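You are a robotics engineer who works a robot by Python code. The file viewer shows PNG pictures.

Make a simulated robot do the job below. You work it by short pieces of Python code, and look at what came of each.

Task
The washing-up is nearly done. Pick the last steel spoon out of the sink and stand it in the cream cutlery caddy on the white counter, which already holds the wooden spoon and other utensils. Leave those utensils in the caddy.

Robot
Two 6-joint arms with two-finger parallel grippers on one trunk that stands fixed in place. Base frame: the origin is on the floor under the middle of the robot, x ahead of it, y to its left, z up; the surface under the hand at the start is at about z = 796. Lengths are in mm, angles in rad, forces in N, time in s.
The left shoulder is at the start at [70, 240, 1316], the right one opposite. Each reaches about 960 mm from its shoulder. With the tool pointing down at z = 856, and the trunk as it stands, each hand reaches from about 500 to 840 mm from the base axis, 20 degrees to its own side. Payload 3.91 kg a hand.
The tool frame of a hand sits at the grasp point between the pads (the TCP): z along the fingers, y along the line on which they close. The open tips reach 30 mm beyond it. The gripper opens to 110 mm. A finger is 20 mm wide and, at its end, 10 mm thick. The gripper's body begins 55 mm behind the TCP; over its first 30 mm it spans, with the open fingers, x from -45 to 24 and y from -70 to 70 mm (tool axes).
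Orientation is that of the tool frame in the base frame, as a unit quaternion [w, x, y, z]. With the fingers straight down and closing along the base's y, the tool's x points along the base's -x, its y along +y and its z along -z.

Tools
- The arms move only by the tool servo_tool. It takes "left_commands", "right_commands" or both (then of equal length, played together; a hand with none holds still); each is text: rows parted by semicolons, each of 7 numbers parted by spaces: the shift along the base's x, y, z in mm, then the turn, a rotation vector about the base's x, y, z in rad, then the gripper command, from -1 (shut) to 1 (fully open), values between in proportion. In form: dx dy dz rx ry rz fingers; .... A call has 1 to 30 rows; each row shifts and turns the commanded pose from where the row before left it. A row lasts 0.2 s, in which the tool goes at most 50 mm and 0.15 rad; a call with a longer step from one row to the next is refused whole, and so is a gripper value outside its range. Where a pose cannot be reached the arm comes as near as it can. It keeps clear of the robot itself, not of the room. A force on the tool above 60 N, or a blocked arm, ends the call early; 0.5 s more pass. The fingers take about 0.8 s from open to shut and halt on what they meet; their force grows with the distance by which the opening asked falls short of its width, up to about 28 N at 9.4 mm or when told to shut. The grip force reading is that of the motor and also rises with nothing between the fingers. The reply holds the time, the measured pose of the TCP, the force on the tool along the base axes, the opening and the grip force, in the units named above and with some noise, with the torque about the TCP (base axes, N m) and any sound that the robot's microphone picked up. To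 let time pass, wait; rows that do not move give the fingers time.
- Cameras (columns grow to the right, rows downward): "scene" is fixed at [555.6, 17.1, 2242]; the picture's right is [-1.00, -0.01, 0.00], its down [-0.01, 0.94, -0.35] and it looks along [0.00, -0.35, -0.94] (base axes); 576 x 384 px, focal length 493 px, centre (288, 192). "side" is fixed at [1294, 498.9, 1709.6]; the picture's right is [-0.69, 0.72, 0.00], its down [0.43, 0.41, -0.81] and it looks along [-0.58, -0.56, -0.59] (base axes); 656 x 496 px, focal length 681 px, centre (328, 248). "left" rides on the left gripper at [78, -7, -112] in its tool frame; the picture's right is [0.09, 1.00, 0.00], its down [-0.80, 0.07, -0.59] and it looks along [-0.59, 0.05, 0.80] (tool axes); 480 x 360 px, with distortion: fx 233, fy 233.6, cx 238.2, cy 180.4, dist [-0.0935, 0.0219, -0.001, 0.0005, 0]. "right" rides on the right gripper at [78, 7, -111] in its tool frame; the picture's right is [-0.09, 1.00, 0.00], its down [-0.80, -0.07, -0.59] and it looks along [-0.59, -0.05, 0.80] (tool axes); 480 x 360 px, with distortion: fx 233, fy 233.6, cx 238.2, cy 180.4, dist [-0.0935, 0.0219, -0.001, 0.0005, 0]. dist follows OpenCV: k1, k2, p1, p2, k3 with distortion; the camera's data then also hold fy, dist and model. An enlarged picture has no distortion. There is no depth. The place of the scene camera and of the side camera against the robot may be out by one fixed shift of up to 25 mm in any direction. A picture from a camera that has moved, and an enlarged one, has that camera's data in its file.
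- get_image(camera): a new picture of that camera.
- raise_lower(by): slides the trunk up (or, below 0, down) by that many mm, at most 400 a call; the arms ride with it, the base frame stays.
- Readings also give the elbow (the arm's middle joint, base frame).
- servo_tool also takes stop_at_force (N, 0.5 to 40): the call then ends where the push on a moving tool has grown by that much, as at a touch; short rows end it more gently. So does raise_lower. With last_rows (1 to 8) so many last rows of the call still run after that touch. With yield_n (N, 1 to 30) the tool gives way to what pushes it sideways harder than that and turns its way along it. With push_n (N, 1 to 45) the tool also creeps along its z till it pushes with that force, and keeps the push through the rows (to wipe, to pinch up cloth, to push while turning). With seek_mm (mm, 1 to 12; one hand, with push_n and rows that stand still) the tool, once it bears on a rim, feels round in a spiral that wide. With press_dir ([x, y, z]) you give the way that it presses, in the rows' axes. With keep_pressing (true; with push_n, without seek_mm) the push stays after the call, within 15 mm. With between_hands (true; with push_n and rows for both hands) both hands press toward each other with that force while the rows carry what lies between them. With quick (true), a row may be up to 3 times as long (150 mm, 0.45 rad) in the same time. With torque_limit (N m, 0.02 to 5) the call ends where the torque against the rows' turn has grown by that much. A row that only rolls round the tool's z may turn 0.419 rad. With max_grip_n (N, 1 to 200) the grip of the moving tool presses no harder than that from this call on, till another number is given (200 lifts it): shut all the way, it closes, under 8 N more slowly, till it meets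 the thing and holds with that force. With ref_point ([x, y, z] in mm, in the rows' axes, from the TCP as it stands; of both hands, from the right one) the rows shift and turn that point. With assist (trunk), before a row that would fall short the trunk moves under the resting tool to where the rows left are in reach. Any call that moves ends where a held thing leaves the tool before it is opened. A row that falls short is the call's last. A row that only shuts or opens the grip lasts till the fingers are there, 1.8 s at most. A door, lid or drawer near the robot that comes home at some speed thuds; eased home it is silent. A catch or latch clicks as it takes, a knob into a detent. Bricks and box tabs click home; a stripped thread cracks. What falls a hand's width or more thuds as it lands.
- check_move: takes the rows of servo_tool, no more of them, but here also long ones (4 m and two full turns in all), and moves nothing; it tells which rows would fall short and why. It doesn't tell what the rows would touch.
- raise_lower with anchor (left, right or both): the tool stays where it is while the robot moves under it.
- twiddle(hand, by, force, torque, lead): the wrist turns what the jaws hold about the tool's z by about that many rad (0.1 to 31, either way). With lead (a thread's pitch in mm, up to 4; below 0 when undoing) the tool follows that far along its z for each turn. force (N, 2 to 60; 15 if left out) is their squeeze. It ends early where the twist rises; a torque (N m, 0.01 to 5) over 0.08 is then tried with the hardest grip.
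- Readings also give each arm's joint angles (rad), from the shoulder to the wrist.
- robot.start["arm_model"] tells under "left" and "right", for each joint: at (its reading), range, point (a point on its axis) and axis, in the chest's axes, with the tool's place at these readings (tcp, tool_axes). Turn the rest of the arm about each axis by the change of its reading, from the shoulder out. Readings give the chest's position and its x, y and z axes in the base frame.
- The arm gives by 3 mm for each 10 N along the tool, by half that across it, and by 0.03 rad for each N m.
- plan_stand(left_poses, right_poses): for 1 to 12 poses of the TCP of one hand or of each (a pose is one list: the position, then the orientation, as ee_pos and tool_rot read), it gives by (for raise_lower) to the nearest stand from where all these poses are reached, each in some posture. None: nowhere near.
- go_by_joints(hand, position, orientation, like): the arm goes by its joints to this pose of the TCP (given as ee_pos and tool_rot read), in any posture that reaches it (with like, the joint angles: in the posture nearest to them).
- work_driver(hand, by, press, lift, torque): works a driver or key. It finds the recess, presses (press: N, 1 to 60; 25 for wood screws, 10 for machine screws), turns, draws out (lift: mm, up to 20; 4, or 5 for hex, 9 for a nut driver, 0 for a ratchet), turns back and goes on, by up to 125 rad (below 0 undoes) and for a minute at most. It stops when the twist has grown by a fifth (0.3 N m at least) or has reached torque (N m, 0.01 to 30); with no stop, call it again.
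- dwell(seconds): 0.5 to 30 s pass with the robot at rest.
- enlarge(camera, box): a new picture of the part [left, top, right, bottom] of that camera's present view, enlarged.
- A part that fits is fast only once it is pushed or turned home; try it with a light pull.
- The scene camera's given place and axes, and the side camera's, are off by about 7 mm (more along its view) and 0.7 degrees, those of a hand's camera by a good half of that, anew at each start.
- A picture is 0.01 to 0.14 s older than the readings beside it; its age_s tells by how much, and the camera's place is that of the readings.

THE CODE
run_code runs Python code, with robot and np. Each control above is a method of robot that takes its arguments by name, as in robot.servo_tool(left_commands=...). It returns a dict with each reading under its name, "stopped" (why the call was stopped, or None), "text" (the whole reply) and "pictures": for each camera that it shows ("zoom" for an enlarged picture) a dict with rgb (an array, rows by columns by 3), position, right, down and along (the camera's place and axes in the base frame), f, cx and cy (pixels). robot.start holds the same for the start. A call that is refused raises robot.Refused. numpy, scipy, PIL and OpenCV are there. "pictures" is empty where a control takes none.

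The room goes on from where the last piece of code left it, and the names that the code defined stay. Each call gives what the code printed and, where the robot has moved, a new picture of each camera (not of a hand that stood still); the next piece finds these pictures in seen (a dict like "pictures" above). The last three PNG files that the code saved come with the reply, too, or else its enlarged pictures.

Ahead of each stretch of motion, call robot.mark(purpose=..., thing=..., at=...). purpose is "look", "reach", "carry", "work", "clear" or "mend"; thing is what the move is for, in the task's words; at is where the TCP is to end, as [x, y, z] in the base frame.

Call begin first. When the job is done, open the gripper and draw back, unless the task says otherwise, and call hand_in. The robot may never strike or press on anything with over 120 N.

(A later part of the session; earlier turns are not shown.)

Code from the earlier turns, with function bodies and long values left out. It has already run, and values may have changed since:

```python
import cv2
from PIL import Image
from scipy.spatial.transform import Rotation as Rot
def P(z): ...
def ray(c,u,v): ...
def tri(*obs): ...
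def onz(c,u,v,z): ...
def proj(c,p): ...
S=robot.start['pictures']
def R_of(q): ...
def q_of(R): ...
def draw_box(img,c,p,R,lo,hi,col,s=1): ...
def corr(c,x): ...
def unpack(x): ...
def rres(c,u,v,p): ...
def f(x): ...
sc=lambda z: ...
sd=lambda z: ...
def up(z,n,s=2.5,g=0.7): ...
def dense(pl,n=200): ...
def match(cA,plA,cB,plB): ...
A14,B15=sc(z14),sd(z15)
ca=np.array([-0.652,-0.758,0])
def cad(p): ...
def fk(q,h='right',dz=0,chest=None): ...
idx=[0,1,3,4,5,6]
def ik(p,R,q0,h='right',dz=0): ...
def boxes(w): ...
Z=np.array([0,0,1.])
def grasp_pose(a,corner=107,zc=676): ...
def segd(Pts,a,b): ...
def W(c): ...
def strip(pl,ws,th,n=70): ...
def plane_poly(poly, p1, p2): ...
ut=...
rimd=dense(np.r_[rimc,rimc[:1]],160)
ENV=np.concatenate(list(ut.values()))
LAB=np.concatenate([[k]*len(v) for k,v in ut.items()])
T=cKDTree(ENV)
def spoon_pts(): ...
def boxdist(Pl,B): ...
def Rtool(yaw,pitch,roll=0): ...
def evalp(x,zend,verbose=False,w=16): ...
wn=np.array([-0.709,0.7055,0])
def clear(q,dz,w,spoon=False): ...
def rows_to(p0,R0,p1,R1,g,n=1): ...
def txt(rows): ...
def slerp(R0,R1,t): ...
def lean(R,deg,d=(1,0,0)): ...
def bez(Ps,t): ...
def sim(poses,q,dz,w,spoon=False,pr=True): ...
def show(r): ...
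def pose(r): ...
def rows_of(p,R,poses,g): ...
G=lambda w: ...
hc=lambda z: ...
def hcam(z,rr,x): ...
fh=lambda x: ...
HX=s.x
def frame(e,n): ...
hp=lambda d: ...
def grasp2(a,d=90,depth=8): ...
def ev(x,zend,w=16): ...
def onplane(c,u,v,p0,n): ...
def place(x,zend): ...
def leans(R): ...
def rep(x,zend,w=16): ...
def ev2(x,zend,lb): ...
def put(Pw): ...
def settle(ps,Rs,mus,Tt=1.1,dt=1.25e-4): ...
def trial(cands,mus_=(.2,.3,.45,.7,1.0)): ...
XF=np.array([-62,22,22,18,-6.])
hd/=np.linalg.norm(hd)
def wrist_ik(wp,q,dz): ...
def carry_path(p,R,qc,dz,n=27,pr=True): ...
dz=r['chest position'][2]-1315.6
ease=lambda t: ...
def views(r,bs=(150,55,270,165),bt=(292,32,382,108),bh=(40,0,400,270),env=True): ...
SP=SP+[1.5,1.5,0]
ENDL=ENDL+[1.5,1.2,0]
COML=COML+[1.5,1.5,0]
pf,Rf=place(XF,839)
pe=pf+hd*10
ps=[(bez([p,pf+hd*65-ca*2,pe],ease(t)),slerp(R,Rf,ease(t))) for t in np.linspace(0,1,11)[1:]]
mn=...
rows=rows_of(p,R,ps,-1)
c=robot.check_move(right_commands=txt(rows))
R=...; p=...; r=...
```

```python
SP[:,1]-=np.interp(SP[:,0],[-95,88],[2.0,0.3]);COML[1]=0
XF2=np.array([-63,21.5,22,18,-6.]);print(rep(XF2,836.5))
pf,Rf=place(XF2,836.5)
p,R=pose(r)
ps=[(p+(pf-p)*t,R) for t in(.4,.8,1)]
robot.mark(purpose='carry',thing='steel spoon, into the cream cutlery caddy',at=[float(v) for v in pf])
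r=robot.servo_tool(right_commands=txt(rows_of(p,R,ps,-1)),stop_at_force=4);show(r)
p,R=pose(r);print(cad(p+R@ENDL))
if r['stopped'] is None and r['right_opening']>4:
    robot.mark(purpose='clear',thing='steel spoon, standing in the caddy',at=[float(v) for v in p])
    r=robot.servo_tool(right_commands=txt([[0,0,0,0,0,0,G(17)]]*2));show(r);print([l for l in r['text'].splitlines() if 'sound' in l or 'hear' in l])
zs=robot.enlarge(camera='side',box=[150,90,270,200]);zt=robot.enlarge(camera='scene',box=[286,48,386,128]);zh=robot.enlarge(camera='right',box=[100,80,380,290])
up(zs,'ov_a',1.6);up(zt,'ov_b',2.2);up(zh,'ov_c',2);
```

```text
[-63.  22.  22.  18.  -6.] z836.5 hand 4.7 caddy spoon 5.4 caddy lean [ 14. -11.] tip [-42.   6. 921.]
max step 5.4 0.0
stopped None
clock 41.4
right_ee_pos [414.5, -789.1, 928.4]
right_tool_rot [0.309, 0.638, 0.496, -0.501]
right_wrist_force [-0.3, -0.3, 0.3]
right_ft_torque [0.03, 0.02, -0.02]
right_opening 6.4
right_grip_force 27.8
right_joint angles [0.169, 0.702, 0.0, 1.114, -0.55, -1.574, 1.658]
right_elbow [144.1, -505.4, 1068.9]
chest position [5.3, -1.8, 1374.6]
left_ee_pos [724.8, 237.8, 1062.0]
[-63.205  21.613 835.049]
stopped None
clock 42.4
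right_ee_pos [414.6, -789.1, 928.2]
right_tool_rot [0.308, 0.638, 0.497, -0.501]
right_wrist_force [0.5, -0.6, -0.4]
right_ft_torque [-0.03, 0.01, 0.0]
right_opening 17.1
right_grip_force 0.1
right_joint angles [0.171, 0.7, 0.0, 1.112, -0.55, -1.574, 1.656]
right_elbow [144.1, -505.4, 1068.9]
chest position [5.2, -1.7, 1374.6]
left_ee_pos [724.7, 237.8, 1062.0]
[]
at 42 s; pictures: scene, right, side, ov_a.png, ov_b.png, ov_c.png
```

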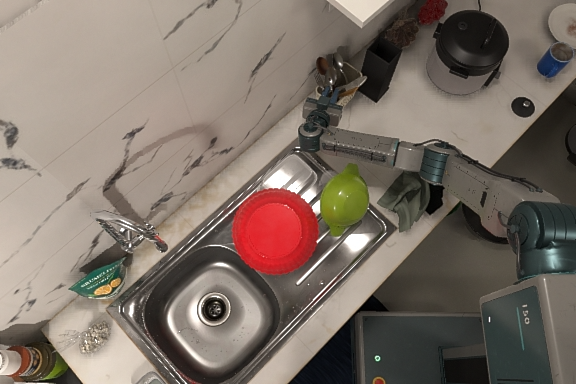

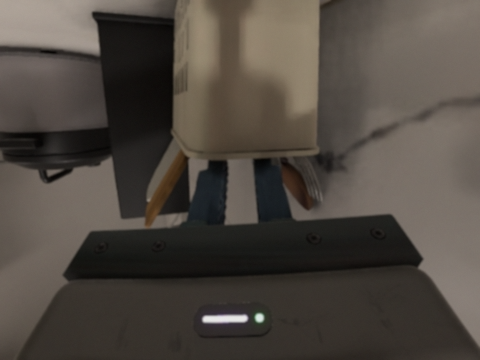

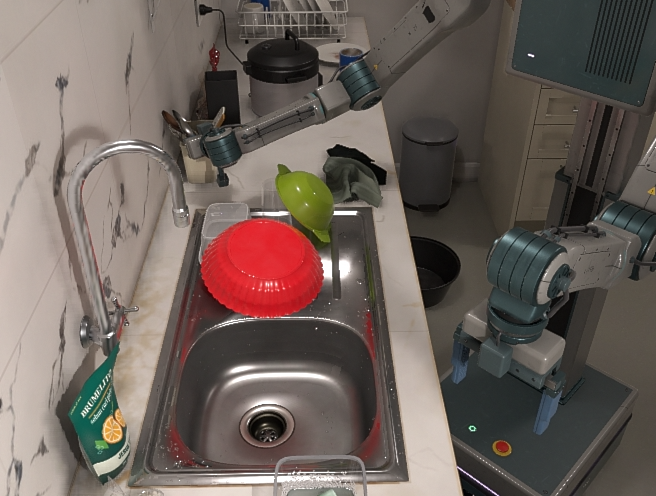

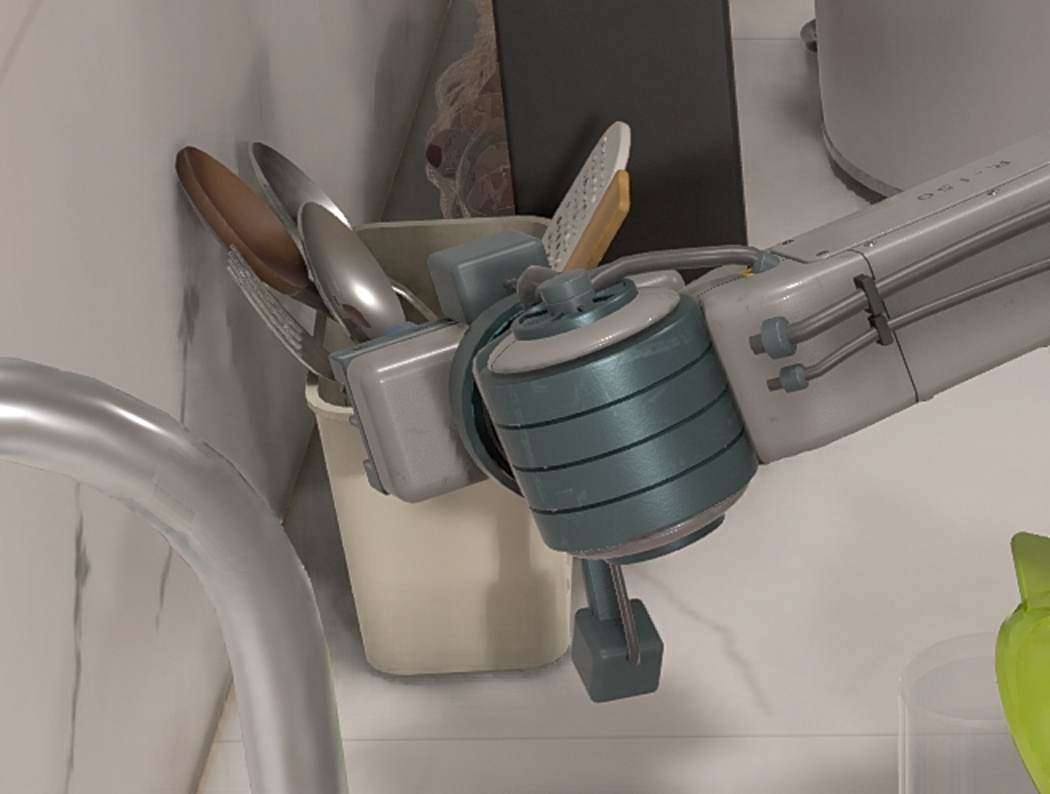

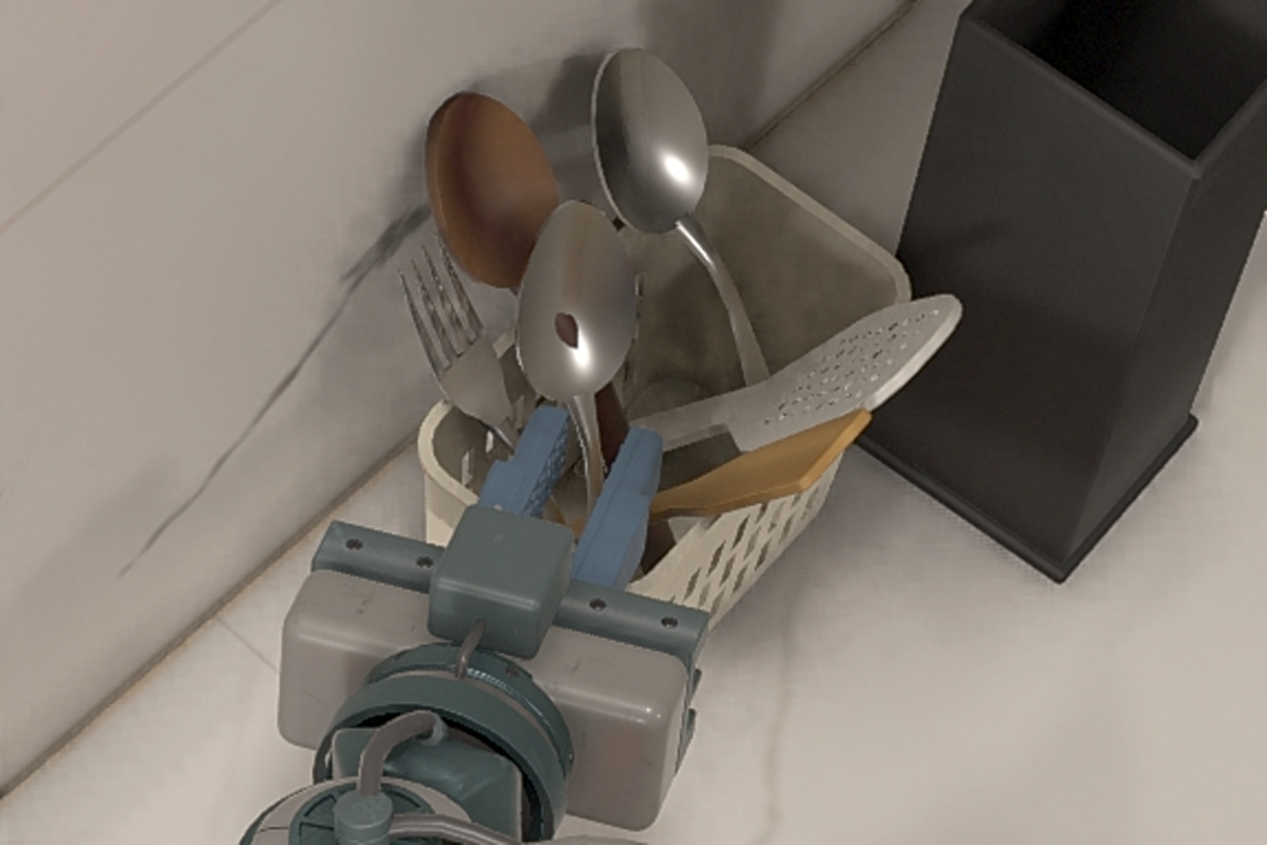

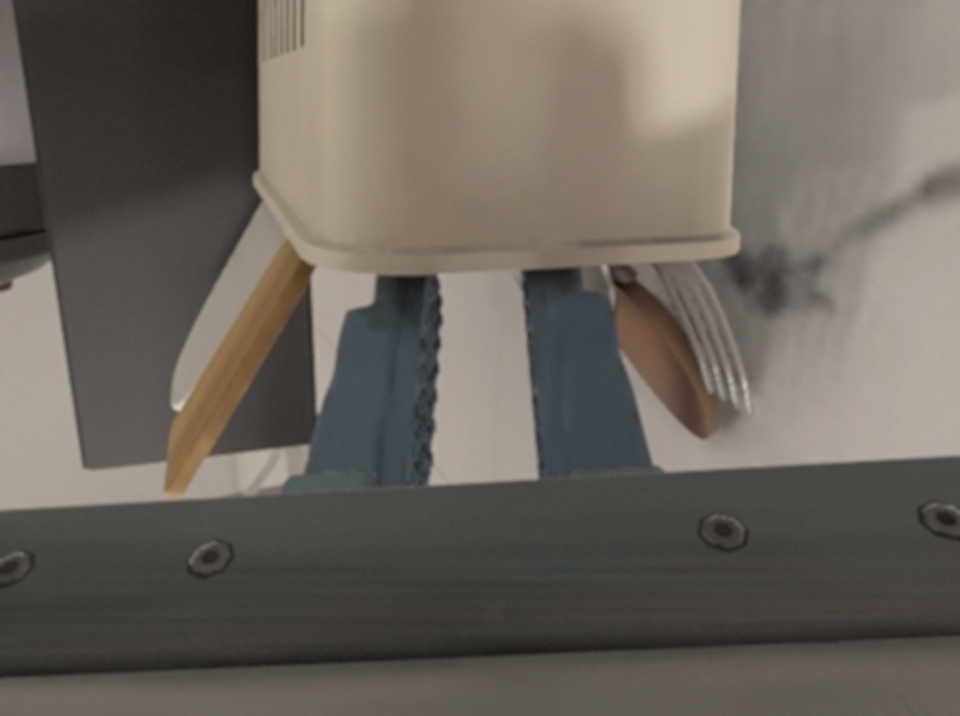

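```python
p,R=pose(r);dz=r['chest position'][2]-1315.6
pe=p-R[:,2]*125+Z*75+wn*15
ts_=np.linspace(0,1,11)[1:]
ps=[(bez([p,p-R[:,2]*50+Z*12,pe],ease(t)),R) for t in ts_]
ws=[17,17,17,17,30,50,70,90,110,110]
q=np.array(r['right_joint angles']);mn=1e9
for (p_,R_),w in zip(ps,ws):
    q,e=ik(p_,R_,q,dz=dz);c=clear(q,dz,w);mn=min(mn,min(c.values()));print(p_.round(),q[idx].round(2),round(e,1),c)
rows=rows_of(p,R,ps,[G(w) for w in ws]);c=robot.check_move(right_commands=txt(rows));print(c['text'])
if mn>4 and 'fall short' not in c['text']:
    robot.mark(purpose='clear',thing='steel spoon, standing in the caddy',at=[float(v) for v in pe])
    r=robot.servo_tool(right_commands=txt(rows));show(r)
    zs=robot.enlarge(camera='side',box=[145,103,255,186]);zt=robot.enlarge(camera='scene',box=[294,50,390,114]);zh=robot.enlarge(camera='right',box=[120,0,360,180])
    up(zs,'ov_a',2);up(zt,'ov_b',2.5);up(zh,'ov_c',2);
```

```text
[ 416. -785.  931.] [ 0.18  0.69  1.11 -0.56 -1.58  1.65] 0.0 {'tap': 453, 'red': 153, 'green': 50, 'brim': 359, 'shelf': 237, 'caddy': 5, 'misc': 27, 'wall': 65}
[ 419. -777.  936.] [ 0.18  0.69  1.14 -0.56 -1.6   1.64] 0.0 {'tap': 444, 'red': 148, 'green': 52, 'brim': 355, 'shelf': 238, 'caddy': 7, 'misc': 26, 'wall': 69}
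[ 422. -766.  944.] [ 0.17  0.68  1.18 -0.56 -1.64  1.62] 0.0 {'tap': 432, 'red': 142, 'green': 57, 'brim': 350, 'shelf': 240, 'caddy': 12, 'misc': 29, 'wall': 74}
[ 426. -752.  956.] [ 0.17  0.68  1.24 -0.57 -1.68  1.6 ] 0.0 {'tap': 418, 'red': 135, 'green': 62, 'brim': 345, 'shelf': 242, 'caddy': 24, 'misc': 36, 'wall': 81}
[ 431. -736.  970.] [ 0.16  0.67  1.3  -0.58 -1.74  1.57] 0.0 {'tap': 401, 'red': 128, 'green': 59, 'brim': 341, 'shelf': 241, 'caddy': 34, 'misc': 38, 'wall': 89}
[ 435. -719.  987.] [ 0.16  0.67  1.37 -0.59 -1.79  1.53] 0.0 {'tap': 384, 'red': 123, 'green': 61, 'brim': 333, 'shelf': 238, 'caddy': 46, 'misc': 36, 'wall': 98}
[ 439. -702. 1004.] [ 0.17  0.66  1.43 -0.61 -1.85  1.49] 0.0 {'tap': 367, 'red': 121, 'green': 64, 'brim': 326, 'shelf': 235, 'caddy': 65, 'misc': 41, 'wall': 108}
[ 442. -686. 1021.] [ 0.17  0.65  1.49 -0.63 -1.9   1.45] 0.0 {'tap': 353, 'red': 122, 'green': 70, 'brim': 322, 'shelf': 235, 'caddy': 86, 'misc': 49, 'wall': 116}
[ 444. -674. 1034.] [ 0.18  0.64  1.53 -0.66 -1.93  1.42] 0.0 {'tap': 343, 'red': 124, 'green': 76, 'brim': 320, 'shelf': 237, 'caddy': 104, 'misc': 60, 'wall': 123}
[ 446. -667. 1042.] [ 0.19  0.63  1.55 -0.67 -1.95  1.4 ] 0.0 {'tap': 337, 'red': 127, 'green': 80, 'brim': 320, 'shelf': 238, 'caddy': 114, 'misc': 66, 'wall': 127}
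max step 24.7 0.0
every row is in reach
stopped None
clock 44.9
right_ee_pos [445.9, -665.8, 1042.1]
right_tool_rot [0.306, 0.64, 0.495, -0.501]
right_wrist_force [-0.8, 0.1, 0.1]
right_ft_torque [-0.02, 0.03, 0.03]
right_opening 110.0
right_grip_force 0.0
right_joint angles [0.183, 0.635, 0.0, 1.567, -0.668, -1.965, 1.395]
right_elbow [150.7, -481.4, 1054.0]
chest position [5.1, -1.4, 1375.0]
left_ee_pos [724.7, 238.0, 1062.0]
at 45 s; pictures: scene, right, side, ov_a.png, ov_b.png, ov_c.png
```

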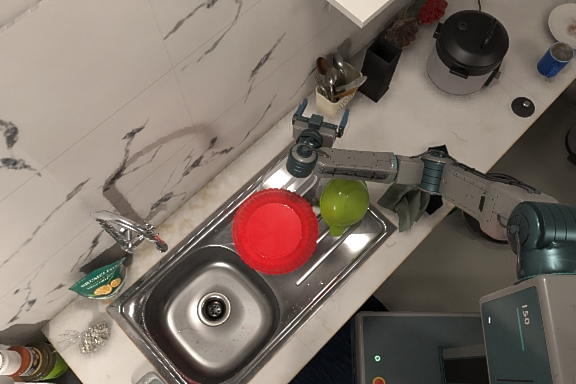

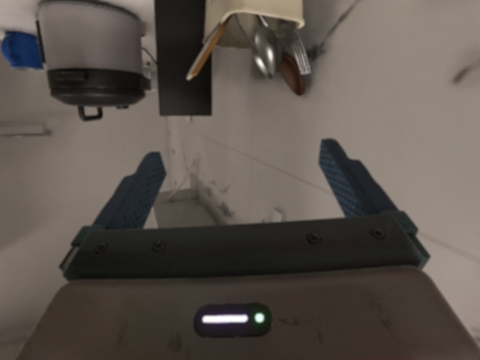

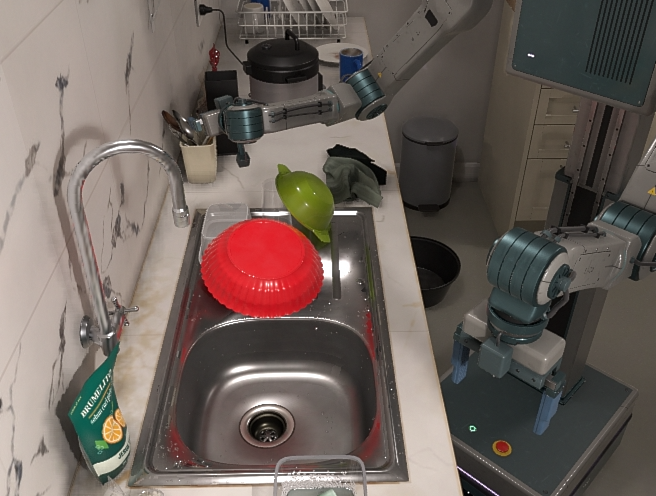

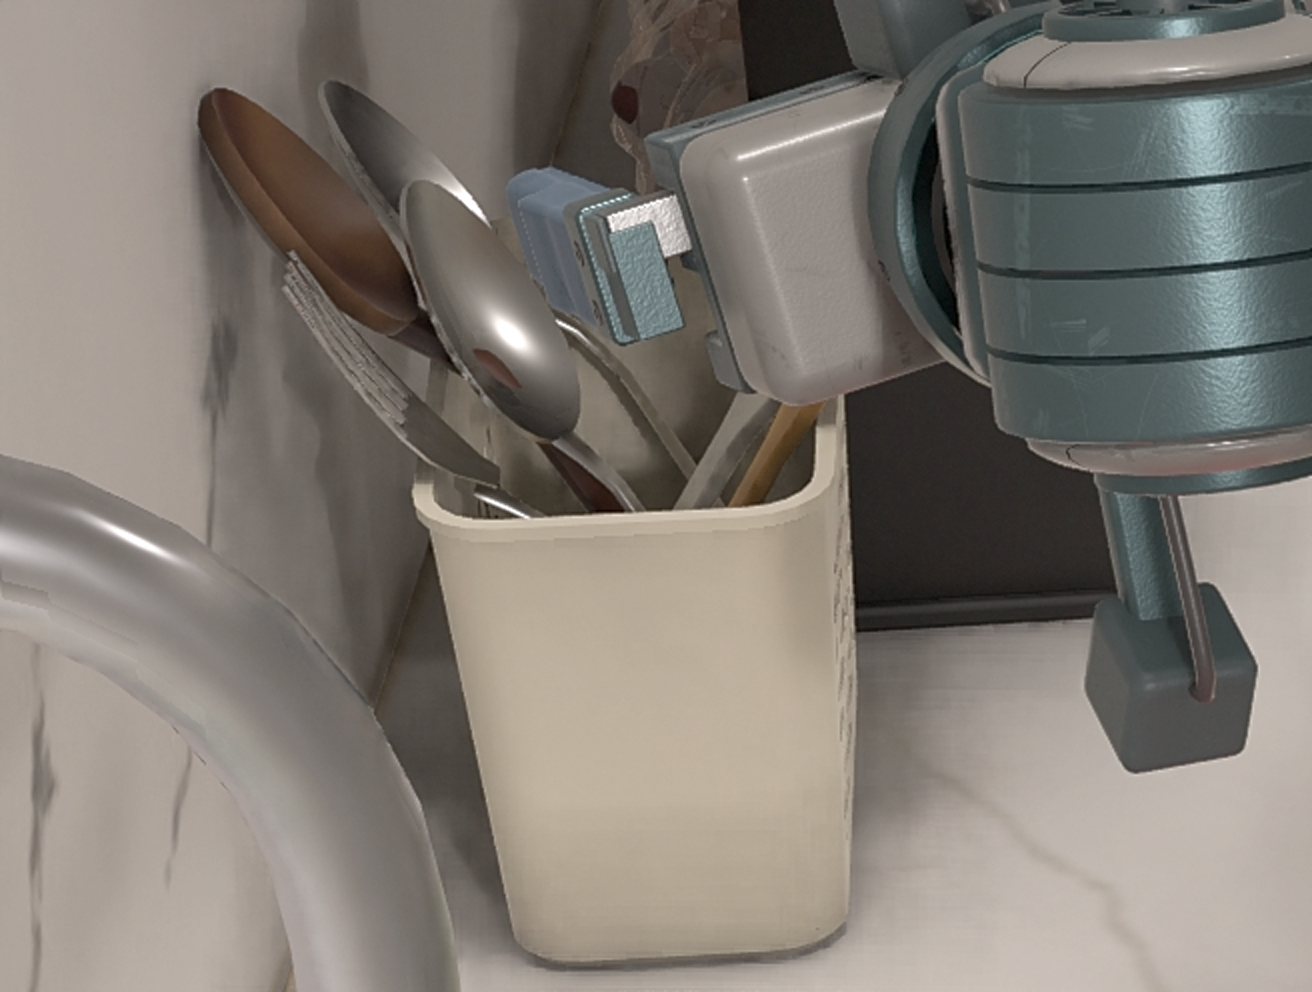

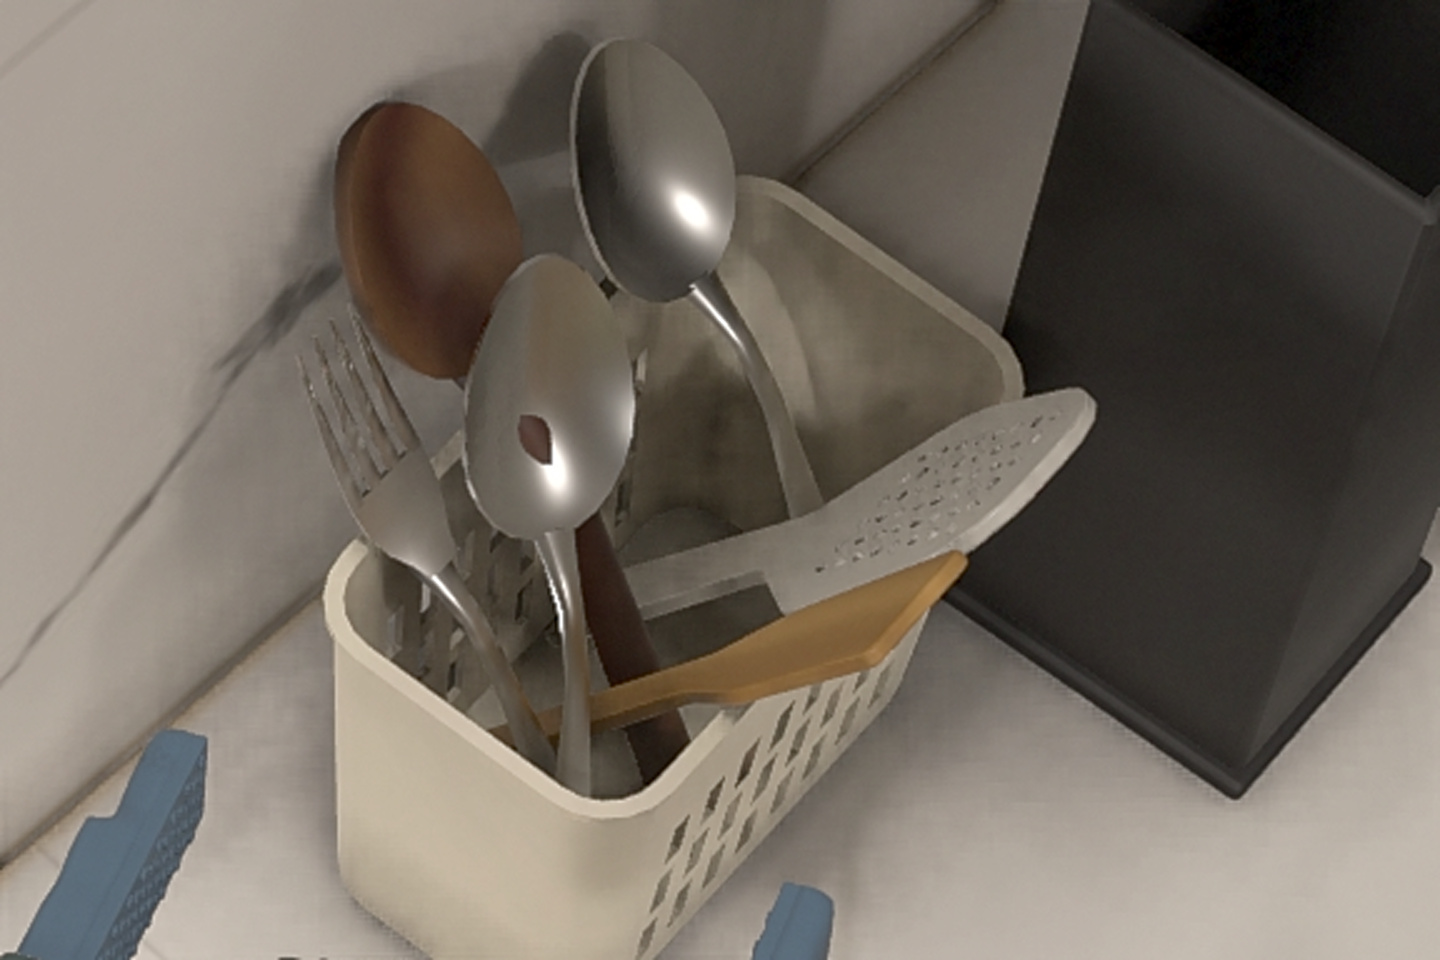

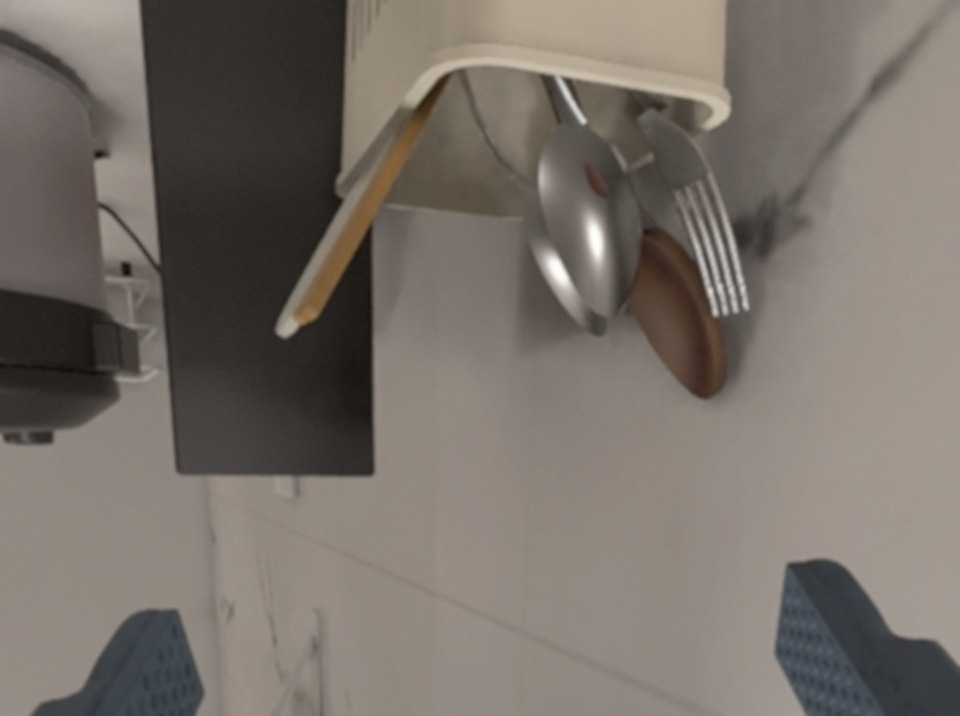

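```python
t_=tri((sd(zs),416/2,181/2),(sc(zt),546/2.5,254/2.5));n_=tri((sd(zs),560/2,438/2),(sc(zt),556/2.5,533/2.5));h_=tri((sd(zs),635/2,510/2),(sc(zt),574/2.5,640/2.5))
print(cad(t_[0]),t_[1],cad(n_[0]),n_[1],cad(h_[0]),h_[1]);v=t_[0]-n_[0];print('bowl lean',np.degrees(np.arccos(v[2]/np.linalg.norm(v))))
print('spatula shift',np.linalg.norm(onz(A14,915/2.5,598/2.5,963)-onz(A14,958/2.5,552/2.5,963)),'fork shift',np.linalg.norm(onz(A14,287/2.5,365/2.5,957)-onz(A14,297/2.5,352/2.5,957)))
r=robot.dwell(seconds=1.5)
zt2=robot.enlarge(camera='scene',box=[294,50,390,114])
a=cv2.GaussianBlur(P(zt)['rgb'],(5,5),0).astype(int);b=cv2.GaussianBlur(P(zt2)['rgb'],(5,5),0).astype(int);print('change',np.abs(a-b).max())
now=robot.get_image(camera='side')['pictures']['side']['rgb']
Image.fromarray(np.hstack([S['side']['rgb'],now,np.clip(np.abs(now.astype(int)-S['side']['rgb'])*3,0,255).astype(np.uint8)])).save('cmp.png')
```

```text
[ -1.456 -41.841 954.95 ] [0.4, 0.4] [-23.166 -15.701 904.081] [0.2, 0.2] [-34.015  -0.504 891.74 ] [0.3, 0.3]
bowl lean 33.74707896636412
spatula shift 14.085593306819902 fork shift 3.7448766404567286
change 17
at 46 s; pictures: scene, side, cmp.png
```

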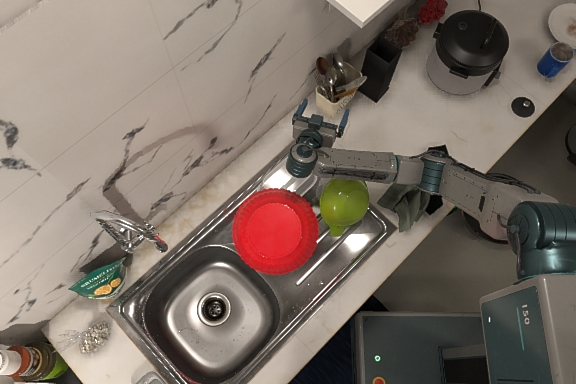

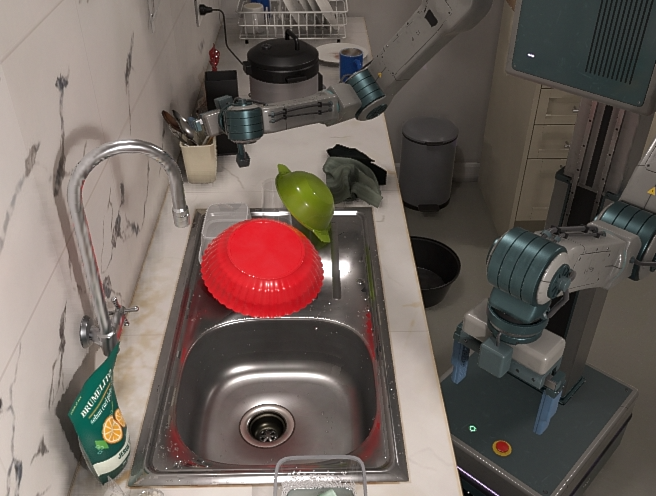

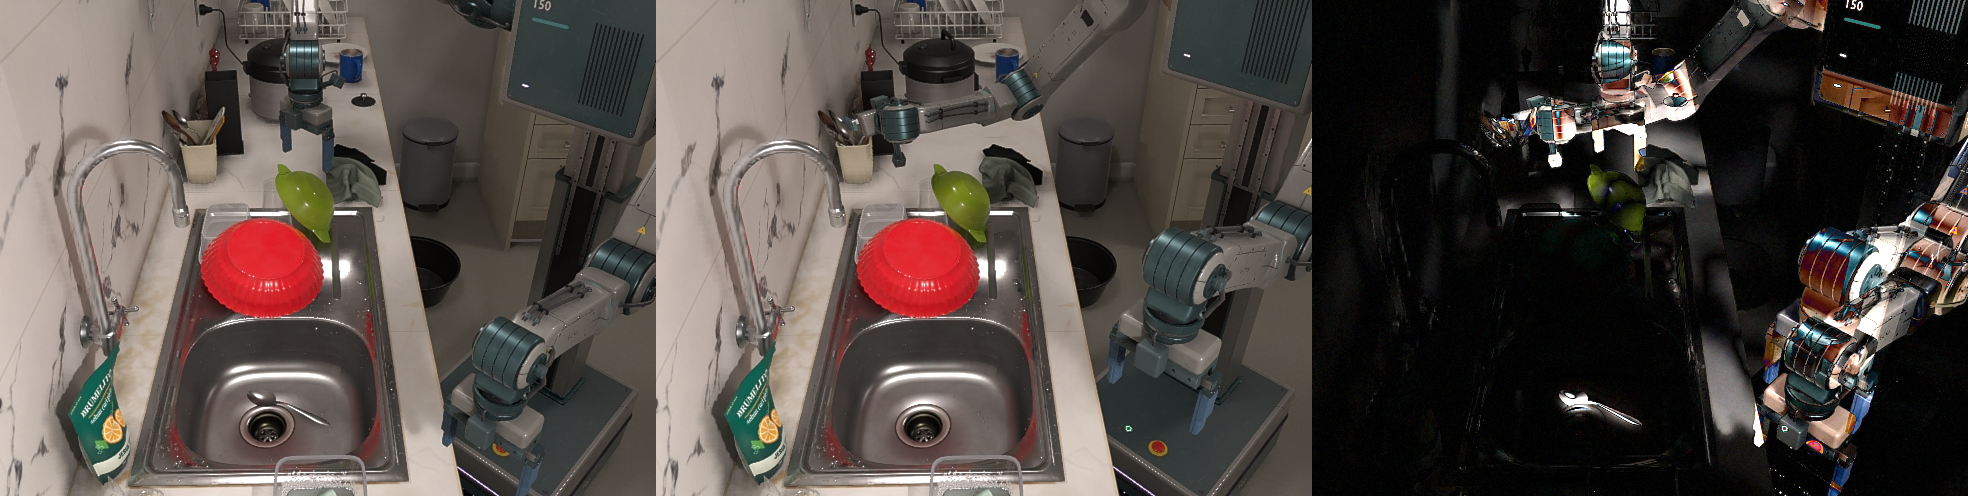

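Request:
hand_in()

```text
Handed in.
```

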